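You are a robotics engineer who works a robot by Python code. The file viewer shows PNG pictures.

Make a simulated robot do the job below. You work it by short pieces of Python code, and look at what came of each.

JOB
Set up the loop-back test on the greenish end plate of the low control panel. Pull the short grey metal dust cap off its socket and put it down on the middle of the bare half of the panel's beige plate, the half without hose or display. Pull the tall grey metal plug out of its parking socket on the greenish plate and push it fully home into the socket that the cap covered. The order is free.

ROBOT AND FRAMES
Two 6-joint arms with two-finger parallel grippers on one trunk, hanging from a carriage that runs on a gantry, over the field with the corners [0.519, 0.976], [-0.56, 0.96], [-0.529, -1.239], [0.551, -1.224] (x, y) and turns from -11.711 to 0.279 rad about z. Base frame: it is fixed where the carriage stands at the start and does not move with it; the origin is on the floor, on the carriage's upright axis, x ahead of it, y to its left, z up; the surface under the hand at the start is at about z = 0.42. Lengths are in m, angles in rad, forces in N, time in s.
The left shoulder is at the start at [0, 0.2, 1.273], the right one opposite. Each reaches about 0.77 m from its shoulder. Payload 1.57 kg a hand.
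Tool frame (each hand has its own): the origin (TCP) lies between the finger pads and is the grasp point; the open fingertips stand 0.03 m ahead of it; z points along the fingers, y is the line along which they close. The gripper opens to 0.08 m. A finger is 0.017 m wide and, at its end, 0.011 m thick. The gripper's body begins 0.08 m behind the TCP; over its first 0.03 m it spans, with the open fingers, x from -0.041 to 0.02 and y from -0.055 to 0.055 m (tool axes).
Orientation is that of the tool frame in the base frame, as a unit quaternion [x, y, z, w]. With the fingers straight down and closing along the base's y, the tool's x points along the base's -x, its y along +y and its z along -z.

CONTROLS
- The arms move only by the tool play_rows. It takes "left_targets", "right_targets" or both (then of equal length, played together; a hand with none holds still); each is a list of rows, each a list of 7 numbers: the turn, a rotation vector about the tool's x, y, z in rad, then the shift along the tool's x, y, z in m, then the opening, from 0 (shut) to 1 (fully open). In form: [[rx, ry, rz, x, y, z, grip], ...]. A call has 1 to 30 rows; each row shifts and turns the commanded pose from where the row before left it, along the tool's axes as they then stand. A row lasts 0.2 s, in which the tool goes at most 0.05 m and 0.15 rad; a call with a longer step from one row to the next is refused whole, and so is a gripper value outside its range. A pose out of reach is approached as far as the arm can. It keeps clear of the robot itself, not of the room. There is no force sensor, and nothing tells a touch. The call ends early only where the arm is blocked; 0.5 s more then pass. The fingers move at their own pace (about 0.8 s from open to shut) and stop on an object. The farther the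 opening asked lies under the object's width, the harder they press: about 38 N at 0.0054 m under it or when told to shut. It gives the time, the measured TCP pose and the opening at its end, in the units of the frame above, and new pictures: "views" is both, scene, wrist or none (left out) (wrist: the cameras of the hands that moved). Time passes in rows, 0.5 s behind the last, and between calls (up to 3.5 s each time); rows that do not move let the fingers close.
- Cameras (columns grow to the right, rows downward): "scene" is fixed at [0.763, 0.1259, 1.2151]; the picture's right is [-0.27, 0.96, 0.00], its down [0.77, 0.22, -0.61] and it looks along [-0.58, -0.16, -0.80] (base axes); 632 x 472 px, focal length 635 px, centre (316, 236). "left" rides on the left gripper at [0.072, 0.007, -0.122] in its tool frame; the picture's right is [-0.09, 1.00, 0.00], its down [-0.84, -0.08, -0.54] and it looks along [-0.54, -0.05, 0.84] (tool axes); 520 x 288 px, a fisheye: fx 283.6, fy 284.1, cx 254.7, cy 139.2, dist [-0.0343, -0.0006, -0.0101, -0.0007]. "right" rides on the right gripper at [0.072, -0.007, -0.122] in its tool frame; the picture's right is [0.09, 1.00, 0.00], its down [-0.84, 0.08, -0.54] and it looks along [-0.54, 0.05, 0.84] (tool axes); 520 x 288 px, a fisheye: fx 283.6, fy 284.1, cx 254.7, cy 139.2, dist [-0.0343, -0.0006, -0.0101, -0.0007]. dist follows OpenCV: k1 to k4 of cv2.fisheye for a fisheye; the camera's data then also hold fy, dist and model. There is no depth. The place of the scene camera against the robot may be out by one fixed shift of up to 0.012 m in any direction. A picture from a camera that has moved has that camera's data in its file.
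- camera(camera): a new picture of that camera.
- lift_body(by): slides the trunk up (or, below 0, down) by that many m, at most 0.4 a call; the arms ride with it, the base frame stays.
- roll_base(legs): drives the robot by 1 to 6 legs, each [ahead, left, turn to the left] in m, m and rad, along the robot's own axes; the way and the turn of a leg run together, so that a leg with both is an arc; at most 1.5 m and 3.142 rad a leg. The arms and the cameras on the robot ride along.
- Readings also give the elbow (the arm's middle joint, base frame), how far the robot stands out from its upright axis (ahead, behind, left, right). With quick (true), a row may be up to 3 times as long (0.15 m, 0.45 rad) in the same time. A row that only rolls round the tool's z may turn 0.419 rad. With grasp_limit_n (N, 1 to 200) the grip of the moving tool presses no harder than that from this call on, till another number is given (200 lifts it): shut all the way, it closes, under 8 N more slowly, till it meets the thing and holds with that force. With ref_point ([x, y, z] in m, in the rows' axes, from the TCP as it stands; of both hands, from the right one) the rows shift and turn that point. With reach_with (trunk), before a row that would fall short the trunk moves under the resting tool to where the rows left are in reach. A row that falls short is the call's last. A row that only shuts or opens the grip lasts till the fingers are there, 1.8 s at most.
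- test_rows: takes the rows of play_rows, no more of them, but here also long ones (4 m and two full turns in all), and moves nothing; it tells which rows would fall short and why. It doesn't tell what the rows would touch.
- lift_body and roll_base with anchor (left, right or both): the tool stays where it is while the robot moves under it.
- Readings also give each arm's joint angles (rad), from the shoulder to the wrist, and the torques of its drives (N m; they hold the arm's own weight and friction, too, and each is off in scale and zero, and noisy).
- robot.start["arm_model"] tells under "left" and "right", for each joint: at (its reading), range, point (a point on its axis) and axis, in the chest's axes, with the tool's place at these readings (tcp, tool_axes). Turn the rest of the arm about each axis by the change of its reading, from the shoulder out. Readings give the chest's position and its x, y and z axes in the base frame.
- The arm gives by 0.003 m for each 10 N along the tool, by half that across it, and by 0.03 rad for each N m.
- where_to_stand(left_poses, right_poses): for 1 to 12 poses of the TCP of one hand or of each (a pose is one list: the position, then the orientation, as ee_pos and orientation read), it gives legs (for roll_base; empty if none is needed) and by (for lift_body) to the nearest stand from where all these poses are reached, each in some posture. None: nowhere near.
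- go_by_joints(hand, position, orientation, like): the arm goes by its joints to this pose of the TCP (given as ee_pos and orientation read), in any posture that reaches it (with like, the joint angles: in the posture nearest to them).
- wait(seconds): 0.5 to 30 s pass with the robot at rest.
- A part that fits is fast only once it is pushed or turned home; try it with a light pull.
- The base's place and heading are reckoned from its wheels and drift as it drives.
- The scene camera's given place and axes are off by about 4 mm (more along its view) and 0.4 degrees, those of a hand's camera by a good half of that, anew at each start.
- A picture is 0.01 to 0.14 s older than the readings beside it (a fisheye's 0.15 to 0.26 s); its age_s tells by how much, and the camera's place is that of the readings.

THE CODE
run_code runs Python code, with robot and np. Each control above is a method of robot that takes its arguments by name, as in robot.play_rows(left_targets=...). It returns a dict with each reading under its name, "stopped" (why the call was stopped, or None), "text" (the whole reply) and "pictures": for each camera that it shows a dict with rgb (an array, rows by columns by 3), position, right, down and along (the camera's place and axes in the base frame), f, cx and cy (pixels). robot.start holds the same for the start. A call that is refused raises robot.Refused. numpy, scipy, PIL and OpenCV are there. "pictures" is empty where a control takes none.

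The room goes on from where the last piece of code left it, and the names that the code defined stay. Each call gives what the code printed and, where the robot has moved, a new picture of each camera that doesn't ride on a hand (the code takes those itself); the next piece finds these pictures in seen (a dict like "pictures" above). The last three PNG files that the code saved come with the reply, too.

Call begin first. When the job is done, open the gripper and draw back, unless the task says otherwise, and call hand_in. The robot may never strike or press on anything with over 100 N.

Request:
begin()

```text
The code runs in /workdir/runs/start0.
t: 0.0
left_ee_pos: [0.2286, 0.1999, 0.6271]
left_orientation: [0.001, 0.969, -0.001, 0.247]
left_width: 0.0798
left_joint angles: [0.0, -0.318, 0.0, 1.344, 0.0, -0.527, 0.0]
left_joint torques: [0.02, 1.05, 0.04, 3.3, 0.01, 0.54, 0.01]
left_elbow: [-0.0622, 0.1999, 0.9736]
right_ee_pos: [0.2746, -0.0083, 0.6281]
right_orientation: [0.0, 1.0, -0.001, 0.0]
right_width: 0.08
right_joint angles: [-0.607, 0.449, 0.0, 0.511, 0.0, -0.96, 0.607]
right_joint torques: [-0.16, 7.82, 0.12, 1.66, -0.04, -0.06, -0.01]
right_elbow: [0.1326, -0.1094, 1.0163]
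trunk travel left (down, up): [-0.592, 0.044]
robot x, y, heading: [0.0006, -0.0009, 0.001]
stands out: [0.325, 0.124, 0.263, 0.287]
chest position: [-0.0002, -0.0003, 1.2723]
chest axes: [[1.0, 0.0, 0.0], [0.0, 1.0, 0.0], [0.0, 0.0, 1.0]]
at 0 s; pictures: scene
```

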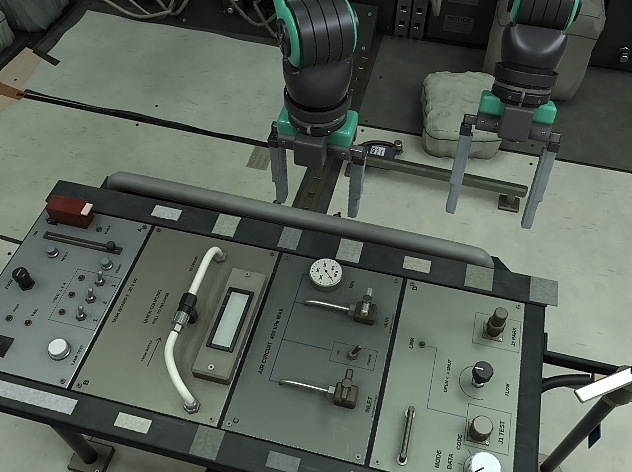

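```python
from PIL import Image
import cv2, json
print(robot.start.keys())
print(robot.start['arm_model'])
def save(p,name,scale=2,crop=None):
    im=Image.fromarray(np.asarray(p['rgb']).astype(np.uint8))
    if crop: im=im.crop(crop)
    im=im.resize((int(im.width*scale),int(im.height*scale)),Image.LANCZOS)
    im.save(name)
s=robot.camera(camera='scene')
print(s.keys())
p=s['pictures']['scene']
print({k:v for k,v in p.items() if k!='rgb'})
save(p,'s.png',2)
l=robot.camera(camera='left')['pictures']['left']
r=robot.camera(camera='right')['pictures']['right']
print({k:v for k,v in l.items() if k!='rgb'})
save(l,'l.png',2);save(r,'r.png',2)
```

```text
dict_keys(['stopped', 'text', 't', 'left_ee_pos', 'left_orientation', 'left_width', 'left_joint angles', 'left_joint torques', 'left_elbow', 'right_ee_pos', 'right_orientation', 'right_width', 'right_joint angles', 'right_joint torques', 'right_elbow', 'trunk travel left (down, up)', 'robot x, y, heading', 'stands out', 'chest position', 'chest axes', 'pictures', 'arm_model'])
{'left': {'at': [0.00017, -0.3173, 0.0, 1.34478, 0.00017, -0.52744, -0.00035], 'range': [[-1.8675, 1.8675], [-1.15192, 2.16421], [0.0, 0.0], [0.03491, 2.56563], [-2.86234, 2.86234], [-0.95993, 2.00713], [-3.00197, 3.00197]], 'point': [[0.0, 0.1996, 0.0952], [0.0, 0.1996, 0.0], [-0.0283, 0.1996, -0.0863], [-0.0627, 0.1996, -0.2982], [-0.0156, 0.1996, -0.3657], [0.1212, 0.1996, -0.4483], [0.1548, 0.1996, -0.5098]], 'axis': [[0.0, 0.0, 1.0], [0.0001, -1.0, 0.0], [0.0, 0.0, 0.0], [0.0001, -1.0, 0.0], [-0.856, -0.0001, 0.517], [0.0002, -1.0, 0.0002], [-0.4795, 0.0001, 0.8776]], 'slides': [False, False, False, False, False, False, False], 'tcp': [0.2291, 0.1996, -0.6458], 'tool_axes': [[-0.8776, 0.0, -0.4795], [0.0001, 1.0, -0.0001], [0.4795, -0.0001, -0.8776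]]}, 'right': {'at': [-0.60807, 0.44872, 0.0, 0.51121, 0.0, -0.95993, 0.60807], 'range': [[-1.8675, 1.8675], [-1.15192, 2.16421], [0.0, 0.0], [0.03491, 2.56563], [-2.86234, 2.86234], [-0.95993, 2.00713], [-3.00197, 3.00197]], 'point': [[0.0, -0.1996, 0.0952], [0.0, -0.1996, 0.0], [0.0324, -0.177, -0.0819], [0.1326, -0.1073, -0.2584], [0.1674, -0.083, -0.3289], [0.2749, -0.0082, -0.4206], [0.2749, -0.0082, -0.4906]], 'axis': [[0.0, 0.0, -1.0], [0.5713, -0.8207, 0.0], [0.0, 0.0, 0.0], [0.5713, -0.8207, 0.0], [0.6723, 0.468, -0.5735], [0.5713, -0.8207, 0.0], [0.0, 0.0, -1.0]], 'slides': [False, False, False, False, False, False, False], 'tcp': [0.2749, -0.0082, -0.6456], 'tool_axes': [[-1.0, 0.0, 0.0], [0.0, 1.0, 0.0], [0.0, 0.0, -1.0]]}}
dict_keys(['stopped', 'text', 'taken', 'pictures'])
{'position': array([0.763 , 0.1259, 1.2151]), 'right': array([-0.2714,  0.9625,  0.    ]), 'down': array([ 0.7652,  0.2158, -0.6065]), 'along': array([-0.5838, -0.1646, -0.7951]), 'f': 635.4, 'cx': 316.0, 'cy': 236.0, 'age_s': 0.082}
{'position': array([0.1078, 0.2063, 0.6991]), 'right': array([0.0801, 0.9958, 0.0436]), 'down': array([ 0.4749, -0.0766,  0.8768]), 'along': array([ 0.8764, -0.0495, -0.479 ]), 'f': 283.6, 'cx': 254.7, 'cy': 139.2, 'fy': 284.1, 'dist': array([-0.0343, -0.0006, -0.0101, -0.0007]), 'model': 'fisheye', 'age_s': 0.179}
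at 0 s; pictures: s.png, l.png, r.png
```

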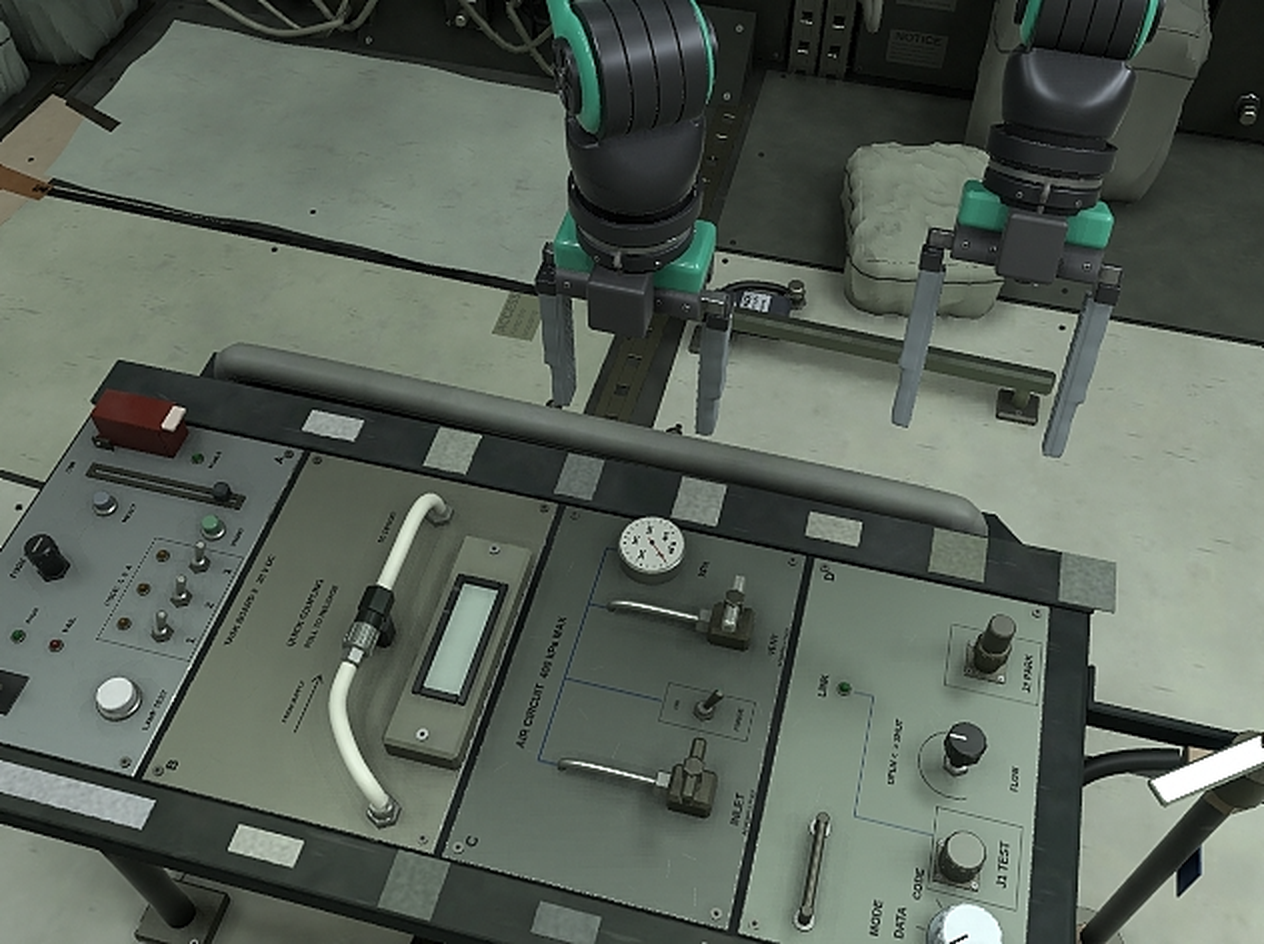

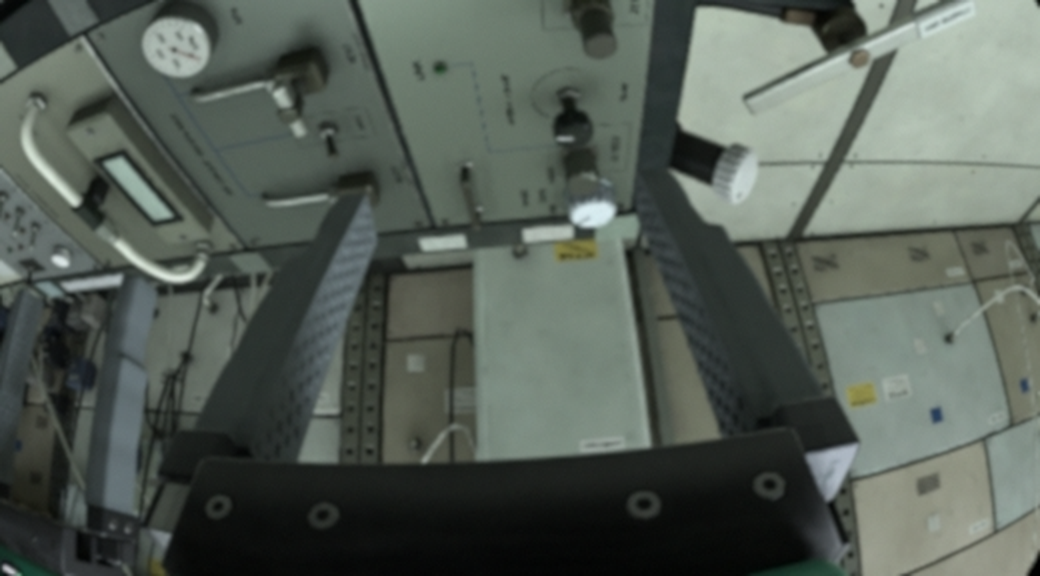

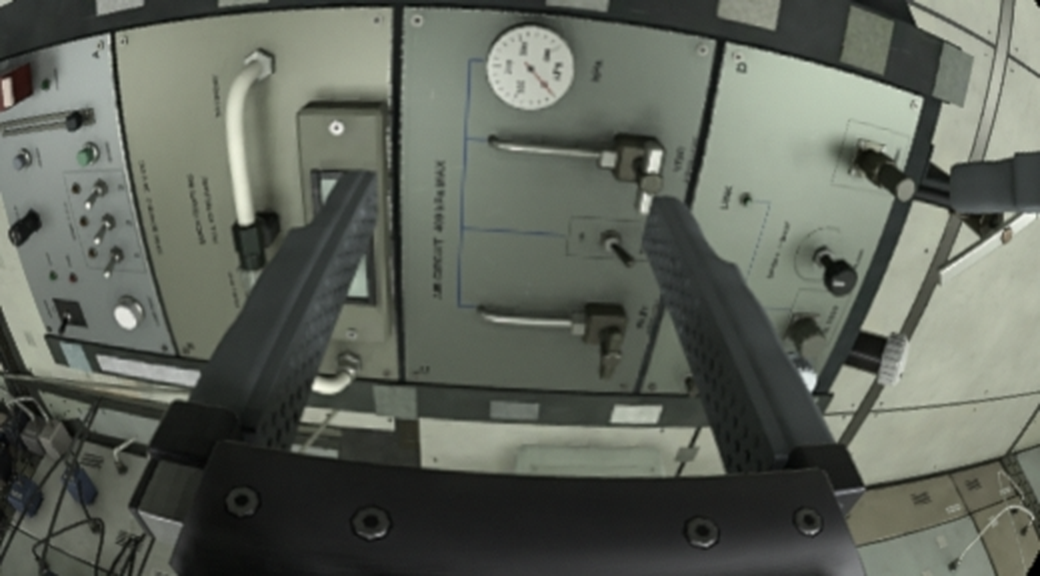

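```python
from scipy.spatial.transform import Rotation as R
def ray(p,u,v):
    x=(u-p['cx'])/p['f']; y=(v-p['cy'])/p.get('fy',p['f'])
    if p.get('model')=='fisheye':
        td=np.hypot(x,y); k=p['dist']; t=td
        for _ in range(20):
            f=t*(1+k[0]*t**2+k[1]*t**4+k[2]*t**6+k[3]*t**8)-td
            df=1+3*k[0]*t**2+5*k[1]*t**4+7*k[2]*t**6+9*k[3]*t**8
            t-=f/df
        s=np.sin(t)/max(td,1e-9); d=np.array([x*s,y*s,np.cos(t)])
    else: d=np.array([x,y,1.])
    d=d[0]*np.array(p['right'])+d[1]*np.array(p['down'])+d[2]*np.array(p['along'])
    return np.array(p['position']),d/np.linalg.norm(d)
def proj(p,X):
    d=np.asarray(X)-p['position']; x,y,z=d@p['right'],d@p['down'],d@p['along']
    if p.get('model')=='fisheye':
        rr=np.hypot(x,y); t=np.arctan2(rr,z); k=p['dist']
        td=t*(1+k[0]*t**2+k[1]*t**4+k[2]*t**6+k[3]*t**8)
        return np.array([p['cx']+p['f']*td*x/rr,p['cy']+p['fy']*td*y/rr])
    return np.array([p['cx']+p['f']*x/z,p['cy']+p['f']*y/z])
def tri(obs):
    A=np.zeros((3,3));b=np.zeros(3);rs=[]
    for p,u,v in obs:
        o,d=ray(p,u,v);M=np.eye(3)-np.outer(d,d);A+=M;b+=M@o;rs.append((o,M))
    X=np.linalg.solve(A,b)
    return X,[round(float(np.linalg.norm(M@(X-o))),4) for o,M in rs]
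def onz(p,u,v,z):
    o,d=ray(p,u,v);return o+d*(z-o[2])/d[2]
np.set_printoptions(precision=4,suppress=True)
S0,L0,R0=p,l,r
def h(u):return (u+.5)/2-.5
F={'led':[(p,844,688),(l,440,68),(r,745,199)],
'plugtop':[(p,1001,626),(l,600,42),(r,903,190)],
'knob':[(p,964,738),(l,573,128),(r,842,281)],
'gauge':[(p,651,545),(l,176,47),(r,529,67)],
'scrD1':[(p,1037,614),(r,914,104)],
'scrC1':[(p,792,562),(r,703,49)],
'scrC2':[(p,575,516),(r,417,20)],
'scrB1':[(p,317,461),(r,124,40)],
'scrB2':[(p,158,770),(r,184,352)],
'scrC3':[(p,458,847),(r,416,370)],
'lamp':[(p,117,694),(r,126,314),(l,60,259)],
}
for k,v in F.items(): print(k,*tri([(a,h(b),h(c)) for a,b,c in v]))
save(S0,'s.png',5,(400,280,600,472))
```

```text
led [0.3285 0.1548 0.4297] [0.002, 0.0029, 0.0026]
plugtop [0.2826 0.2445 0.4779] [0.003, 0.0025, 0.0046]
knob [0.3616 0.2332 0.4625] [0.0022, 0.003, 0.0041]
gauge [0.2608 0.0018 0.4434] [0.0052, 0.0052, 0.0008]
scrD1 [0.234  0.2743 0.4308] [0.0031, 0.0031]
scrC1 [0.2379 0.0993 0.4351] [0.0001, 0.0001]
scrC2 [ 0.241  -0.064   0.4342] [0.0022, 0.0022]
scrB1 [ 0.2434 -0.2741  0.4266] [0.0046, 0.0046]
scrB2 [ 0.5088 -0.2696  0.4275] [0.0022, 0.0022]
scrC3 [ 0.5019 -0.0617  0.4231] [0.002, 0.002]
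lamp [ 0.4706 -0.3185  0.4326] [0.0049, 0.0014, 0.0036]
at 0 s; pictures: s.png
```

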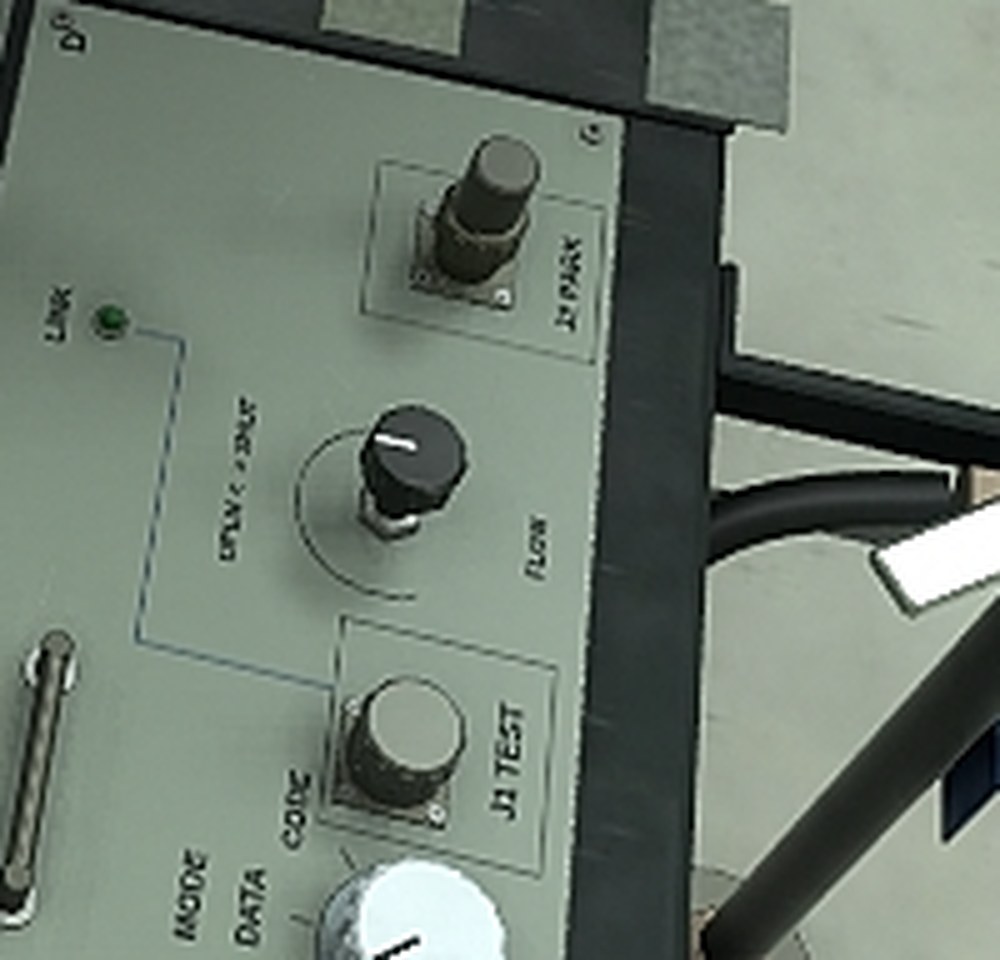

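```python
F={'sideknob':[(l,742,174),(r,894,359)],
'lampend':[(p,1157,790),(l,748,103),(r,940,278)],
'modeknob':[(p,965,935),(l,592,212)],
'cap':[(p,965,848),(r,806,333)],
}
for k,v in F.items(): print(k,*tri([(a,h(b),h(c)) for a,b,c in v]))
AM=robot.start['arm_model']
def fk(hand,q):
    m=AM[hand]; T=np.eye(4); pts=[]
    for i in range(7):
        a=np.array(m['axis'][i]);pt=np.array(m['point'][i])
        pts.append((T@np.r_[pt,1])[:3])
        if np.linalg.norm(a)<.5: continue
        Rm=R.from_rotvec(a/np.linalg.norm(a)*(q[i]-m['at'][i])).as_matrix()
        M=np.eye(4);M[:3,:3]=Rm;M[:3,3]=pt-Rm@pt;T=T@M
    return (T@np.r_[m['tcp'],1])[:3],T[:3,:3]@np.array(m['tool_axes']).T,np.array(pts)
for j4 in [0.04,0.3,0.6,0.9,1.2,1.5]:
    print(j4,[tuple(np.round(fk('right',[0,s-j4,0,j4,0,-s,0])[0][[0,2]],3).tolist()) for s in [0.2,0.5,0.75,0.95]])
```

```text
sideknob [0.4765 0.3897 0.4117] [0.0008, 0.0008]
lampend [0.3577 0.3544 0.4484] [0.0043, 0.0024, 0.0038]
modeknob [0.4769 0.2526 0.4428] [0.0006, 0.0006]
cap [0.4256 0.2417 0.4419] [0.0046, 0.0046]
0.04 [(0.095, -0.756), (0.248, -0.704), (0.359, -0.628), (0.431, -0.548)]
0.3 [(0.017, -0.767), (0.176, -0.738), (0.298, -0.678), (0.382, -0.61)]
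0.6 [(-0.073, -0.754), (0.086, -0.752), (0.214, -0.714), (0.307, -0.662)]
0.9 [(-0.156, -0.715), (-0.004, -0.739), (0.124, -0.724), (0.22, -0.69)]
1.2 [(-0.223, -0.654), (-0.086, -0.701), (0.034, -0.707), (0.129, -0.691)]
1.5 [(-0.269, -0.575), (-0.153, -0.639), (-0.046, -0.664), (0.042, -0.665)]
at 0 s; pictures: none, as the robot has not moved
```

```python
st=dict(robot.start)
def upd(r):
    global st
    st={**st,**{k:v for k,v in r.items() if k!='pictures'}}
    if r.get('stopped'): print('STOPPED',r['stopped'])
    return r
def pose(hand): return np.array(st[hand+'_ee_pos']),R.from_quat(st[hand+'_orientation'])
def ori(tilt=0,yaw=0): return R.from_euler('z',yaw)*R.from_euler('y',np.pi-tilt)
cmd={'left':pose('left'),'right':pose('right')}
grip={'left':1.,'right':1.}
def rows_to(p0,r0,p1,r1,g,step=0.03,astep=0.1):
    dr=(r0.inv()*r1).as_rotvec()
    n=max(1,int(np.ceil(np.linalg.norm(p1-p0)/step-1e-9)),int(np.ceil(np.linalg.norm(dr)/astep-1e-9)))
    rows=[];rc=r0
    for i in range(n):
        rows.append([*(dr/n),*rc.inv().apply((p1-p0)/n),g]); rc=rc*R.from_rotvec(dr/n)
    return [[float(x) for x in r] for r in rows]
def show(hand='right'):
    p,r=pose(hand);e=(r*cmd[hand][1].inv()).as_rotvec()
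    print(hand,'pos',p,'cmd',cmd[hand][0],'err',p-cmd[hand][0],'rot err',e,'w',st[hand+'_width'],'\n  q',st[hand+'_joint angles'],'tq',st[hand+'_joint torques'],'chest',st['chest position'])
def move(hand,p1=None,r1=None,g=None,step=0.03,astep=0.1,test=False,quiet=False,**kw):
    p0,r0=cmd[hand]
    p1=p0 if p1 is None else np.array(p1,float); r1=r0 if r1 is None else r1
    gg=grip[hand] if g is None else g
    rows=rows_to(p0,r0,p1,r1,gg,step,astep)
    if test:
        t=robot.test_rows(**{hand+'_targets':rows[:30]});print(t['text']);return t
    grip[hand]=gg
    for i in range(0,len(rows),30):
        r=upd(robot.play_rows(**{hand+'_targets':rows[i:i+30]},**kw))
        if r['stopped']:
            print(r['text']); cmd[hand]=pose(hand); return r
    cmd[hand]=(p1,r1)
    if not quiet: show(hand)
    return r
def cam(n): return robot.camera(camera=n)['pictures'][n]
t=move('left',[0.25,0.22,0.85],ori(1.2),test=True)
print(t.keys())
print(robot.where_to_stand(right_poses=[[0.28,0.24,0.48,0,1,0,0],[0.43,0.24,0.46,0,1,0,0],[0.43,0.24,0.54,0,1,0,0]])['text'])
```

```text
every row is in reach
dict_keys(['stopped', 'text', 'every row is in reach', 'pictures'])
legs: None
by: None
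at 0 s; pictures: scene
```

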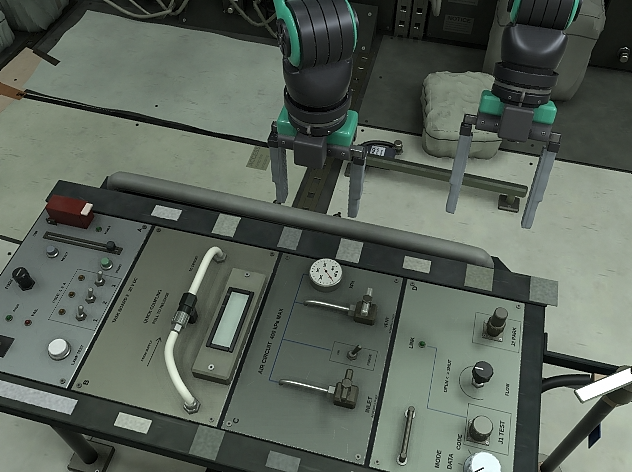

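```python
r=move('left',[0.25,0.22,0.85],ori(1.2))
print(r['text'])
from scipy.optimize import least_squares
def ik(hand,p,Rt,q0=None):
    m=AM[hand];idx=[0,1,3,4,5,6];lo=np.array([m['range'][i][0] for i in idx]);hi=np.array([m['range'][i][1] for i in idx])
    q0=np.array(q0 if q0 is not None else [0,0.2,0,0.6,0,-0.6,0])[idx]
    def f(x):
        q=np.zeros(7);q[idx]=x;P,Q,_=fk(hand,q);return np.r_[P-p,0.3*(R.from_matrix(Q)*Rt.inv()).as_rotvec()]
    s=least_squares(f,np.clip(q0,lo+1e-3,hi-1e-3),bounds=(lo,hi));q=np.zeros(7);q[idx]=s.x
    return q,np.linalg.norm(s.fun)
for tilt in [0,0.2,0.35]:
  for rr in [0.05,0.1,0.15,0.2,0.25,0.3]:
    zs=[z for z in np.arange(-0.8,-0.5,0.01) if ik('right',np.array([rr,-0.1996,z]),ori(tilt))[1]<2e-4]
    print(tilt,rr,(round(min(zs),2),round(max(zs),2)) if zs else None)
```

```text
left pos [0.2487 0.2199 0.8535] cmd [0.25 0.22 0.85] err [-0.0013 -0.0001  0.0035] rot err [0.0033 0.0035 0.0023] w 0.0798 
  q [0.469, -0.723, 0.0, 2.047, 1.227, -0.463, -1.375] tq [-0.08, -2.51, 0.15, 4.18, 0.5, 0.34, 0.0] chest [-0.0002, -0.0003, 1.2723]
t: 2.3
left_ee_pos: [0.2487, 0.2199, 0.8535]
left_orientation: [0.0, 0.826, 0.002, 0.563]
left_width: 0.0798
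left_joint angles: [0.469, -0.723, 0.0, 2.047, 1.227, -0.463, -1.375]
left_joint torques: [-0.08, -2.51, 0.15, 4.18, 0.5, 0.34, 0.0]
left_elbow: [-0.1562, 0.1196, 1.0251]
right_ee_pos: [0.2746, -0.0083, 0.6281]
right_orientation: [0.0, 1.0, -0.001, 0.0]
right_width: 0.08
right_joint angles: [-0.609, 0.449, 0.0, 0.511, 0.0, -0.96, 0.609]
right_joint torques: [0.03, 7.47, 0.47, 1.8, 0.03, -0.06, 0.0]
right_elbow: [0.1326, -0.1094, 1.0163]
left joints allow a turn about the tool's z of: [1.571, -4.363]
trunk travel left (down, up): [-0.592, 0.044]
robot x, y, heading: [0.0006, -0.0009, 0.001]
stands out: [0.325, 0.227, 0.284, 0.287]
chest position: [-0.0002, -0.0003, 1.2723]
chest axes: [[1.0, 0.0, 0.0], [0.0, 1.0, 0.0], [0.0, 0.0, 1.0]]
0 0.05 (np.float64(-0.76), np.float64(-0.67))
0 0.1 (np.float64(-0.75), np.float64(-0.69))
0 0.15 (np.float64(-0.74), np.float64(-0.7))
0 0.2 (np.float64(-0.72), np.float64(-0.7))
0 0.25 (np.float64(-0.7), np.float64(-0.69))
0 0.3 (np.float64(-0.67), np.float64(-0.67))
0.2 0.05 (np.float64(-0.76), np.float64(-0.58))
0.2 0.1 (np.float64(-0.76), np.float64(-0.62))
0.2 0.15 (np.float64(-0.75), np.float64(-0.64))
0.2 0.2 (np.float64(-0.74), np.float64(-0.65))
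0.2 0.25 (np.float64(-0.72), np.float64(-0.65))
0.2 0.3 (np.float64(-0.69), np.float64(-0.65))
0.35 0.05 (np.float64(-0.75), np.float64(-0.5))
0.35 0.1 (np.float64(-0.75), np.float64(-0.54))
0.35 0.15 (np.float64(-0.74), np.float64(-0.58))
0.35 0.2 (np.float64(-0.73), np.float64(-0.6))
0.35 0.25 (np.float64(-0.72), np.float64(-0.61))
0.35 0.3 (np.float64(-0.7), np.float64(-0.61))
at 2 s; pictures: scene
```

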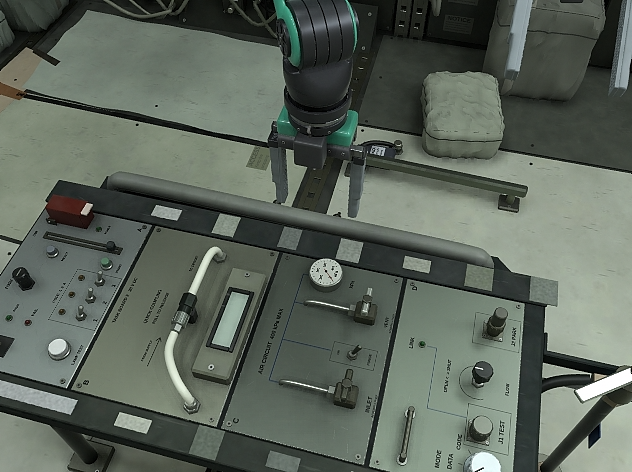

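```python
L1=cam('left');save(L1,'l.png',2)
print({k:v for k,v in L1.items() if k!='rgb'})
r=move('left',[0.2,0.32,0.85],ori(1.0,1.0))
L2=cam('left');save(L2,'l2.png',2)
```

```text
{'position': array([0.1094, 0.227 , 0.8303]), 'right': array([0.034 , 0.9956, 0.0874]), 'down': array([-0.1995, -0.0789,  0.9767]), 'along': array([ 0.9793, -0.0506,  0.1959]), 'f': 283.6, 'cx': 254.7, 'cy': 139.2, 'fy': 284.1, 'dist': array([-0.0343, -0.0006, -0.0101, -0.0007]), 'model': 'fisheye', 'age_s': 0.188}
left pos [0.2433 0.23   0.8509] cmd [0.2  0.32 0.85] err [ 0.0433 -0.09    0.0009] rot err [ 0.0863 -0.163  -0.8844] w 0.0798 
  q [0.248, -0.747, 0.0, 2.065, 0.745, -0.19, -0.777] tq [0.11, -2.79, 0.1, 4.5, 0.07, 0.74, 0.05] chest [-0.0002, -0.0003, 1.2725]
at 3 s; pictures: scene, l.png, l2.png
```

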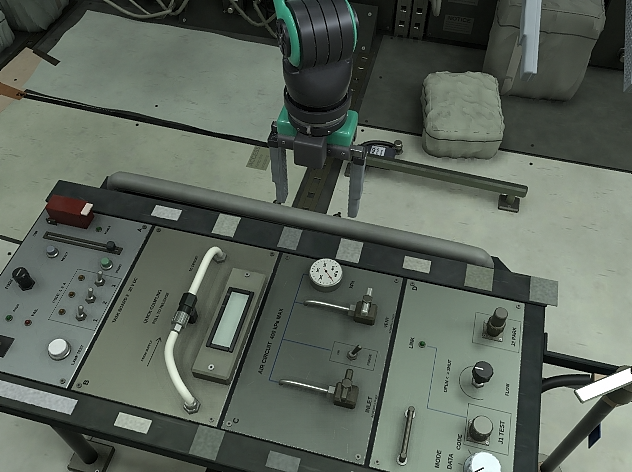

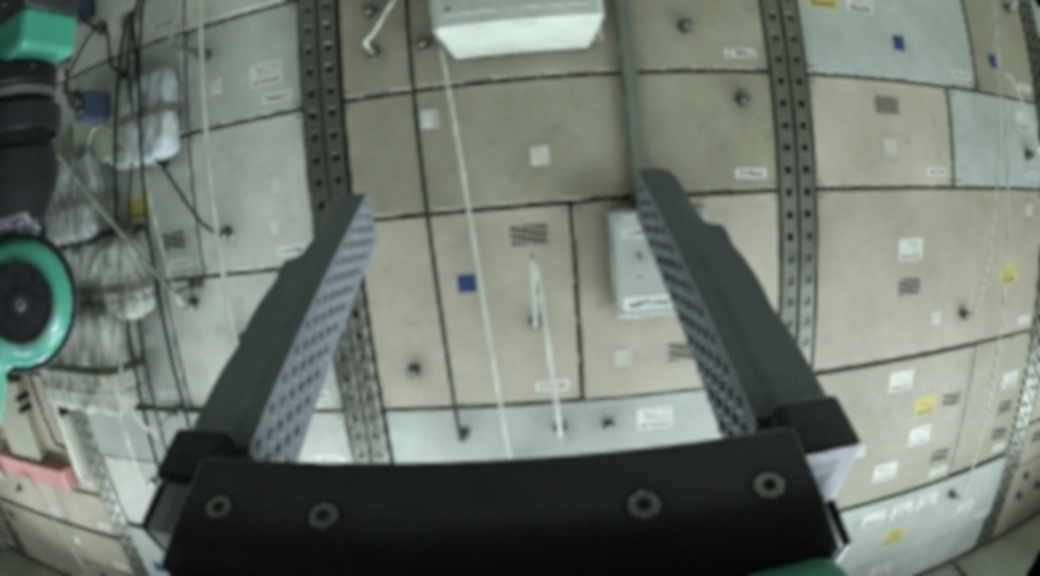

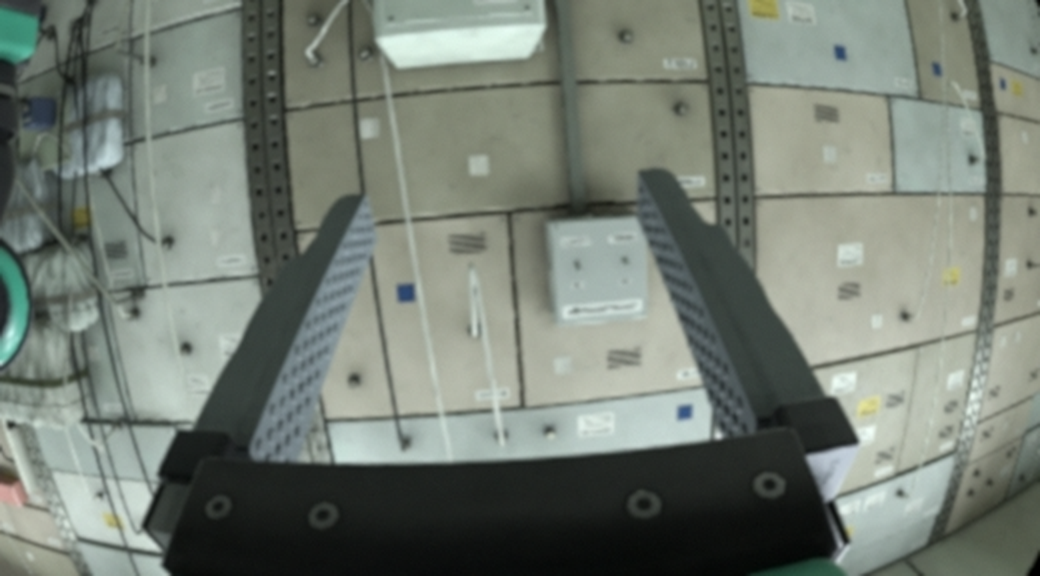

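```python
print(r['text']);print([k for k in r.keys()])
```

```text
t: 3.5
left_ee_pos: [0.2433, 0.23, 0.8509]
left_orientation: [-0.05, 0.83, 0.026, 0.555]
left_width: 0.0798
left_joint angles: [0.248, -0.747, 0.0, 2.065, 0.745, -0.19, -0.777]
left_joint torques: [0.11, -2.79, 0.1, 4.5, 0.07, 0.74, 0.05]
left_elbow: [-0.1761, 0.1553, 1.0286]
left hand out of reach, approached as far as the arm can: row 2 (row 2: the arm can't take that pose from this posture; short by 0.008 m and 0.07 rad)
right_ee_pos: [0.2745, -0.0084, 0.628]
right_orientation: [0.0, 1.0, -0.001, 0.0]
right_width: 0.08
right_joint angles: [-0.607, 0.45, 0.0, 0.508, 0.0, -0.958, 0.607]
right_joint torques: [-0.36, 7.93, 0.38, 1.55, -0.03, -0.03, 0.04]
right_elbow: [0.1326, -0.1094, 1.0163]
left joints allow a turn about the tool's z of: [2.618, -3.84]
trunk travel left (down, up): [-0.592, 0.044]
robot x, y, heading: [0.0006, -0.0009, 0.001]
stands out: [0.325, 0.242, 0.286, 0.287]
chest position: [-0.0002, -0.0003, 1.2725]
chest axes: [[1.0, 0.0, 0.0], [0.0, 1.0, 0.0], [0.0, 0.0, 1.0]]
['stopped', 'text', 't', 'left_ee_pos', 'left_orientation', 'left_width', 'left_joint angles', 'left_joint torques', 'left_elbow', 'left hand out of reach, approached as far as the arm can', 'right_ee_pos', 'right_orientation', 'right_width', 'right_joint angles', 'right_joint torques', 'right_elbow', "left joints allow a turn about the tool's z of", 'trunk travel left (down, up)', 'robot x, y, heading', 'stands out', 'chest position', 'chest axes', 'pictures']
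at 3 s; pictures: none, as the robot has not moved
```

```python
cmd['left']=pose('left')
def short(r): return [ (k,v) for k,v in r.items() if 'out of reach' in k or 'short' in k or 'blocked' in k]
def move(hand,p1=None,r1=None,g=None,step=0.03,astep=0.1,test=False,quiet=False,**kw):
    p0,r0=cmd[hand]
    p1=p0 if p1 is None else np.array(p1,float); r1=r0 if r1 is None else r1
    gg=grip[hand] if g is None else g
    rows=rows_to(p0,r0,p1,r1,gg,step,astep)
    if test:
        t=robot.test_rows(**{hand+'_targets':rows[:30]});print(t['text']);return t
    grip[hand]=gg
    for i in range(0,len(rows),30):
        r=upd(robot.play_rows(**{hand+'_targets':rows[i:i+30]},**kw))
        if r['stopped'] or short(r):
            print(r['text']); cmd[hand]=pose(hand); raise RuntimeError('short')
    cmd[hand]=(p1,r1)
    if not quiet: show(hand)
    return r
TILT=0.3
t=move('right',[0.2,-0.2,0.62],ori(TILT),test=True)
if t.get('every row is in reach') is not None or 'every row' in t['text']:
    move('right',[0.2,-0.2,0.62],ori(TILT))
    R1=cam('right');save(R1,'r.png',2)
```

```text
right hand would fall short: row 1, 2, 3, 4, 5, 6, 7 (row 1: joint 5 at its end (1 is at the shoulder); short by 0.027 m and 0.035 rad; another posture of the arm reaches the last pose; with reach_with the robot looks for a place from which the rows are in reach)
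at 3 s; pictures: scene
```

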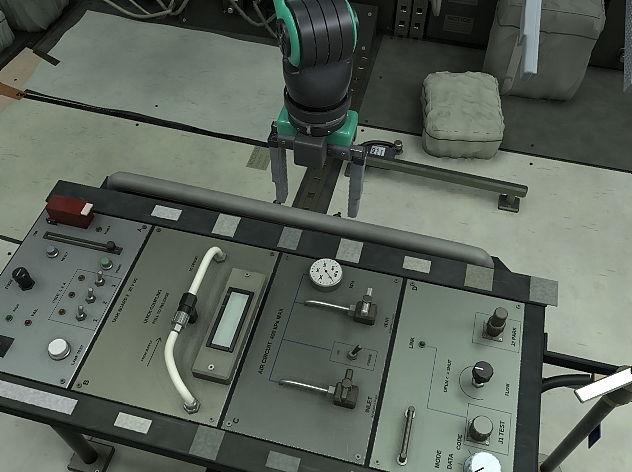

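```python
def goj(hand,p,Rt,like=None):
    kw={} if like is None else dict(like=[float(x) for x in like])
    r=upd(robot.go_by_joints(hand=hand,position=[float(x) for x in p],orientation=[float(x) for x in Rt.as_quat()],**kw))
    cmd[hand]=(np.array(p,float),Rt); show(hand); return r
q,e=ik('right',np.array([0.2,-0.2,0.615-1.2725]),ori(TILT));print(q,e)
r=goj('right',[0.2,-0.2,0.615],ori(TILT),q)
R1=cam('right');save(R1,'r.png',2)
```

```text
[ 0.0033 -0.295   0.      1.3607  0.0014 -0.7656 -0.0041] 5.802425425122254e-13
right pos [ 0.1997 -0.2007  0.6152] cmd [ 0.2   -0.2    0.615] err [-0.0003 -0.0007  0.0002] rot err [-0.0003  0.0049  0.002 ] w 0.08 
  q [0.002, -0.293, 0.0, 1.356, 0.0, -0.766, -0.005] tq [-0.78, 0.6, 0.27, 2.39, -0.11, 0.26, 0.03] chest [-0.0002, -0.0003, 1.2725]
at 5 s; pictures: scene, r.png
```

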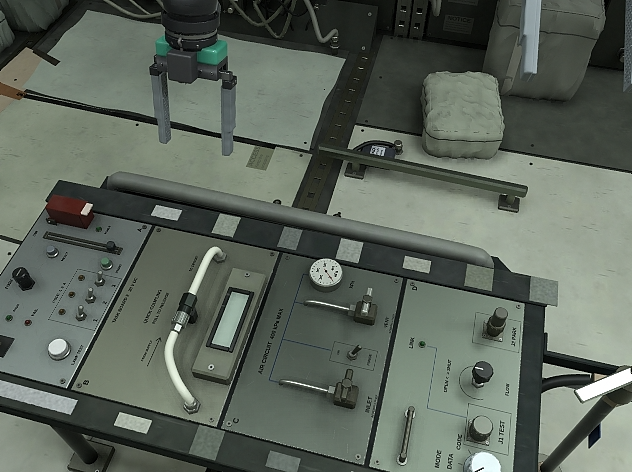

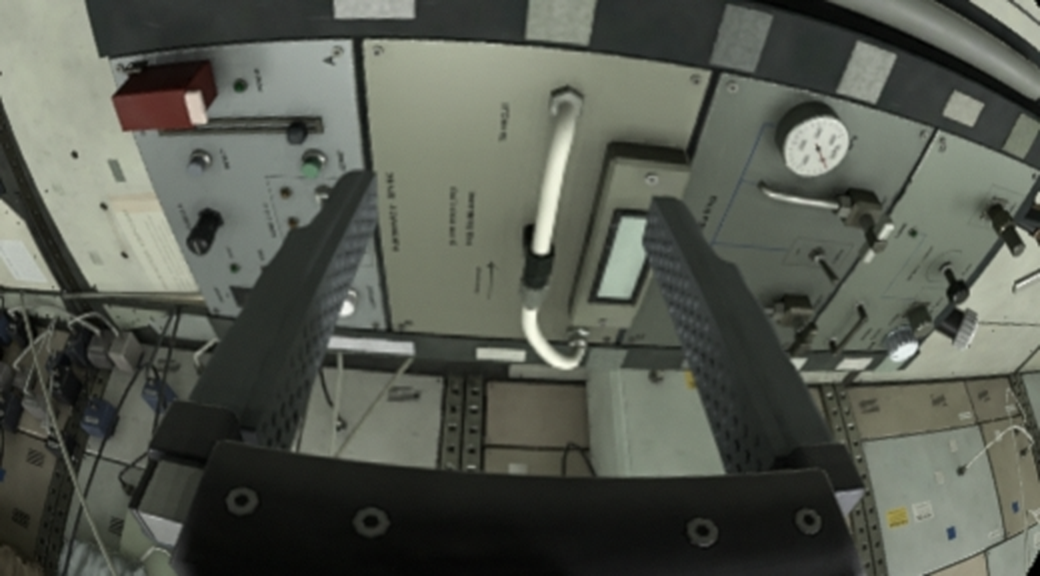

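```python
F={'B1':[(R1,379,50),(R0,124,40)],'B4':[(R1,696,79),(R0,379,20)],'C2':[(R1,732,87),(R0,417,20)],'B2':[(R1,402,324),(R0,184,352)],'dispscr':[(R1,652,179),(R0,336,128)],'A':[(R1,338,51),(R0,101,43)]}
for k,v in F.items(): print(k,*tri([(a,h(b),h(c)) for a,b,c in v]))
for z in [0.42,0.425]:
  for u,v in [(317,461),(544,508),(158,770),(424,839),(1037,614),(575,516)]: print(z,onz(S0,h(u),h(v),z))
def roll(a,l,t=0):
    r=upd(robot.roll_base(legs=[[float(a),float(l),float(t)]]))
    for hd in cmd: cmd[hd]=pose(hd)
    print(st['robot x, y, heading']);show();return r
r=roll(0.17,0.44)
R2=cam('right');save(R2,'r.png',2)
```

```text
B1 [ 0.2457 -0.2761  0.417 ] [0.0001, 0.0001]
B4 [ 0.2444 -0.0881  0.4134] [0.0005, 0.0005]
C2 [ 0.2435 -0.0649  0.4162] [0.0006, 0.0006]
B2 [ 0.5185 -0.2752  0.4152] [0.0012, 0.0012]
dispscr [ 0.3048 -0.1063  0.4412] [0.0001, 0.0001]
A [ 0.2457 -0.3004  0.4173] [0.0011, 0.0011]
0.42 [ 0.236  -0.2824  0.42  ]
0.42 [ 0.2308 -0.095   0.42  ]
0.42 [ 0.5056 -0.2758  0.42  ]
0.42 [ 0.5019 -0.0874  0.42  ]
0.42 [0.2238 0.2787 0.42  ]
0.42 [ 0.2315 -0.0698  0.42  ]
0.425 [ 0.2393 -0.2799  0.425 ]
0.425 [ 0.2342 -0.0936  0.425 ]
0.425 [ 0.5073 -0.2733  0.425 ]
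0.425 [ 0.5035 -0.0861  0.425 ]
0.425 [0.2272 0.2778 0.425 ]
0.425 [ 0.2349 -0.0685  0.425 ]
[0.1639, 0.4395, -0.0]
right pos [0.3659 0.236  0.6159] cmd [0.3659 0.236  0.6159] err [0. 0. 0.] rot err [0. 0. 0.] w 0.08 
  q [-0.002, -0.293, 0.0, 1.356, -0.003, -0.766, 0.0] tq [0.14, 0.61, 0.43, 2.09, -0.01, 0.24, -0.07] chest [0.166, 0.4361, 1.2733]
at 8 s; pictures: scene, r.png
```

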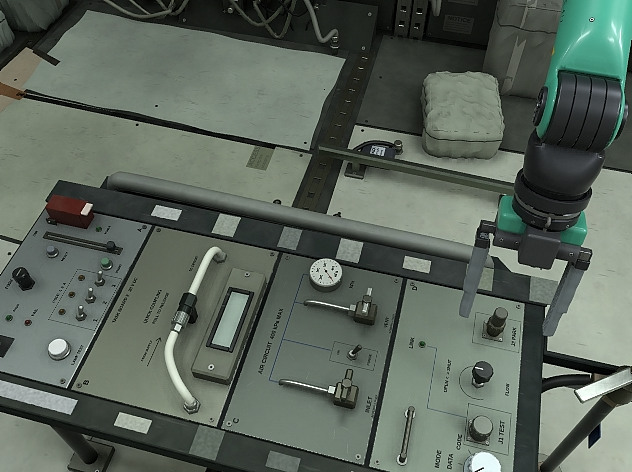

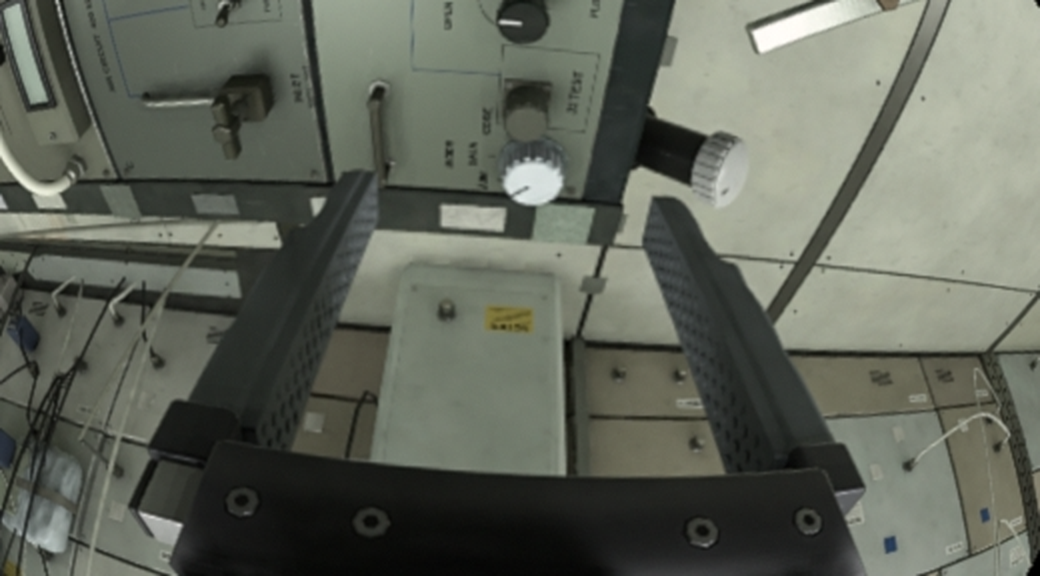

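```python
def lift(by,**kw):
    r=upd(robot.lift_body(by=float(by),**kw))
    for hd in cmd: cmd[hd]=pose(hd)
    show();return r
lift(-0.07)
move('right',[0.40,0.24,0.545],ori(TILT))
V=[cam('right')];save(V[-1],'r0.png',2)
move('right',[0.33,0.24,0.545],ori(TILT))
V.append(cam('right'));save(V[-1],'r1.png',2)
move('right',[0.25,0.24,0.545],ori(TILT))
V.append(cam('right'));save(V[-1],'r2.png',2)
```

```text
right pos [0.3656 0.2372 0.5452] cmd [0.3656 0.2372 0.5452] err [0. 0. 0.] rot err [0. 0. 0.] w 0.08 
  q [-0.002, -0.293, 0.0, 1.356, -0.003, -0.766, 0.0] tq [0.41, 1.28, 0.42, 2.28, 0.0, 0.3, -0.08] chest [0.1663, 0.4363, 1.2046]
right pos [0.4008 0.2397 0.5453] cmd [0.4   0.24  0.545] err [ 0.0008 -0.0003  0.0003] rot err [-0.0026  0.0049  0.0037] w 0.08 
  q [-0.016, -0.188, 0.0, 1.272, -0.009, -0.787, 0.019] tq [-0.4, 2.42, 0.08, 2.29, -0.03, 0.2, 0.08] chest [0.1663, 0.4363, 1.2046]
right pos [0.3304 0.2392 0.5445] cmd [0.33  0.24  0.545] err [ 0.0004 -0.0008 -0.0005] rot err [ 0.0017 -0.0073  0.0023] w 0.08 
  q [-0.016, -0.394, 0.0, 1.415, -0.007, -0.716, 0.019] tq [-0.95, -0.37, 0.27, 2.32, -0.1, 0.3, 0.04] chest [0.1663, 0.4363, 1.2046]
right pos [0.2522 0.2397 0.5462] cmd [0.25  0.24  0.545] err [ 0.0022 -0.0003  0.0012] rot err [ 0.0017 -0.0073  0.0023] w 0.08 
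  q [-0.115, -0.6, 0.0, 1.491, -0.061, -0.586, 0.159] tq [-0.54, -3.01, 0.22, 1.79, -0.13, 0.27, 0.02] chest [0.1663, 0.4363, 1.2046]
at 13 s; pictures: scene, r0.png, r1.png, r2.png
```

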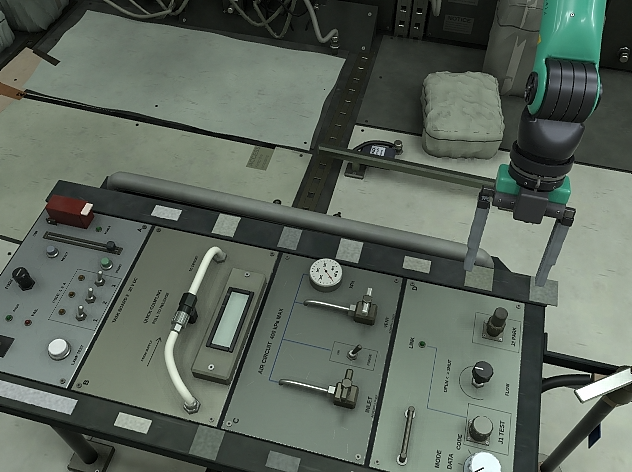

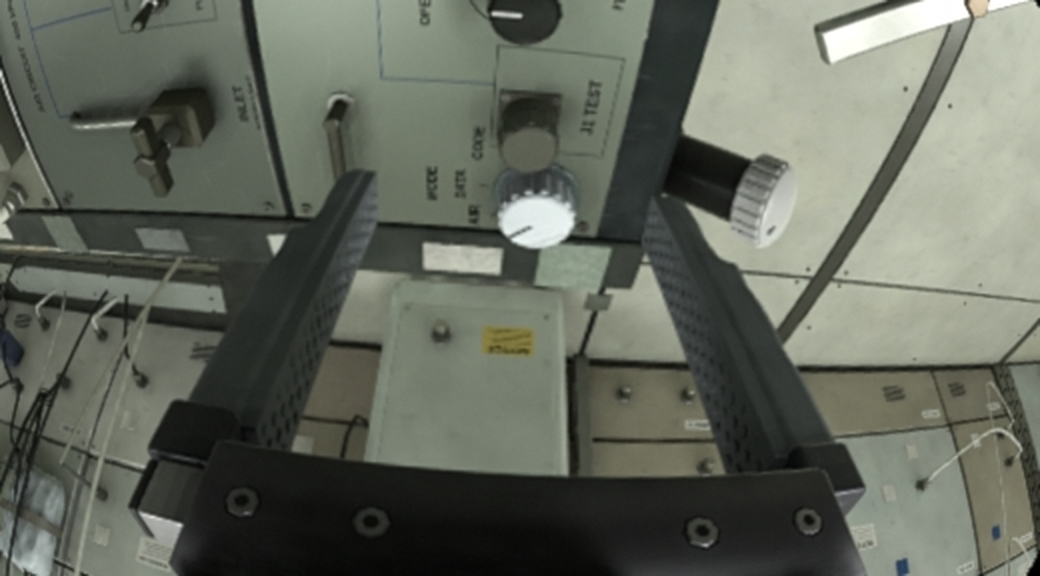

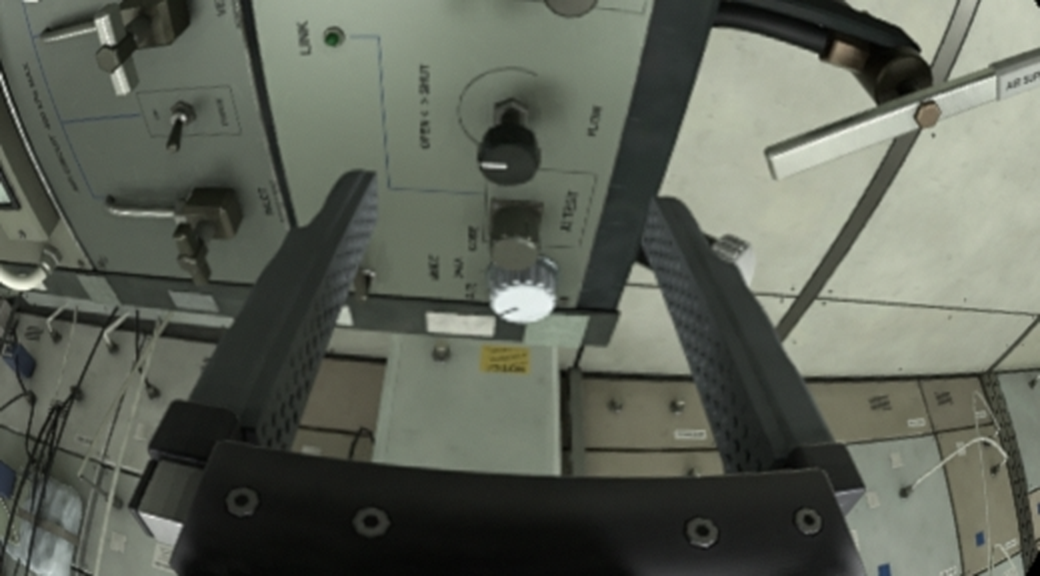

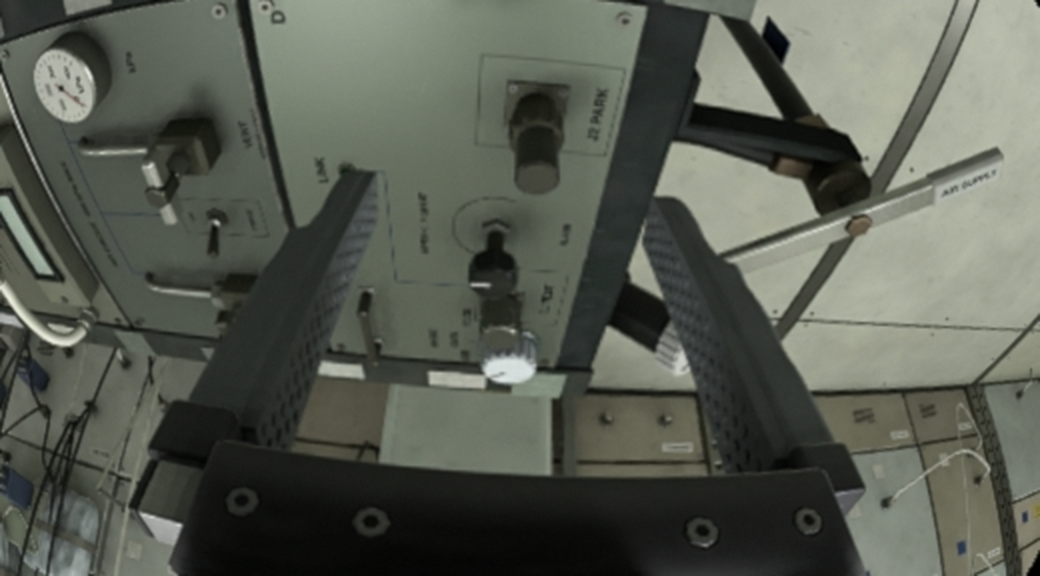

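```python
def projN(p,X):
    d=X-p['position']; x,y,z=d@p['right'],d@p['down'],d@p['along']
    if p.get('model')=='fisheye':
        rr=np.hypot(x,y)+1e-12; t=np.arctan2(rr,z); k=p['dist']
        td=t*(1+k[0]*t**2+k[1]*t**4+k[2]*t**6+k[3]*t**8)
        return p['cx']+p['f']*td*x/rr,p['cy']+p['fy']*td*y/rr
    return p['cx']+p['f']*x/z,p['cy']+p['f']*y/z
def ortho(p,c,z,half=0.04,res=0.0002,grid=0.01):
    n=int(2*half/res); a=(np.arange(n)-n/2+.5)*res
    Y,X=np.meshgrid(c[1]+a,c[0]+a)
    u,v=projN(p,np.stack([X,Y,np.full_like(X,z)],-1))
    im=cv2.remap(np.asarray(p['rgb']).astype(np.uint8),u.astype(np.float32),v.astype(np.float32),cv2.INTER_CUBIC)
    im=np.clip(255*(im/255.)**0.75,0,255).astype(np.uint8)
    if grid:
        for k in np.arange(-int(half/grid),int(half/grid)+1):
            for m in np.arange(-int(half/grid),int(half/grid)+1):
                cv2.drawMarker(im,(int(n/2+k*grid/res),int(n/2+m*grid/res)),(255,0,0) if k or m else (255,255,0),cv2.MARKER_CROSS,5,1)
    return im
def tile(ims,name,cols=3):
    while len(ims)%cols: ims=ims+[np.zeros_like(ims[0])]
    Image.fromarray(np.vstack([np.hstack(ims[i:i+cols]) for i in range(0,len(ims),cols)])).save(name)
move('right',[0.28,0.17,0.545],ori(TILT));V.append(cam('right'));save(V[-1],'r0.png',2)
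move('right',[0.41,0.16,0.545],ori(TILT));V.append(cam('right'));save(V[-1],'r1.png',2)
```

```text
right pos [0.2812 0.1689 0.5465] cmd [0.28  0.17  0.545] err [ 0.0012 -0.0011  0.0015] rot err [ 0.004  -0.0033  0.0006] w 0.08 
  q [0.953, -0.433, 0.0, 1.445, 0.33, -0.862, -1.15] tq [-0.53, -0.37, 0.18, 1.89, 0.08, 0.02, 0.04] chest [0.1663, 0.4363, 1.2042]
right pos [0.4099 0.1591 0.5469] cmd [0.41  0.16  0.545] err [-0.0001 -0.0009  0.0019] rot err [ 0.    -0.003  0.   ] w 0.08 
  q [0.414, -0.115, 0.0, 1.215, 0.162, -0.831, -0.506] tq [-0.65, 3.31, 0.33, 2.18, 0.11, 0.18, 0.05] chest [0.1663, 0.4363, 1.2042]
at 16 s; pictures: scene, r0.png, r1.png
```

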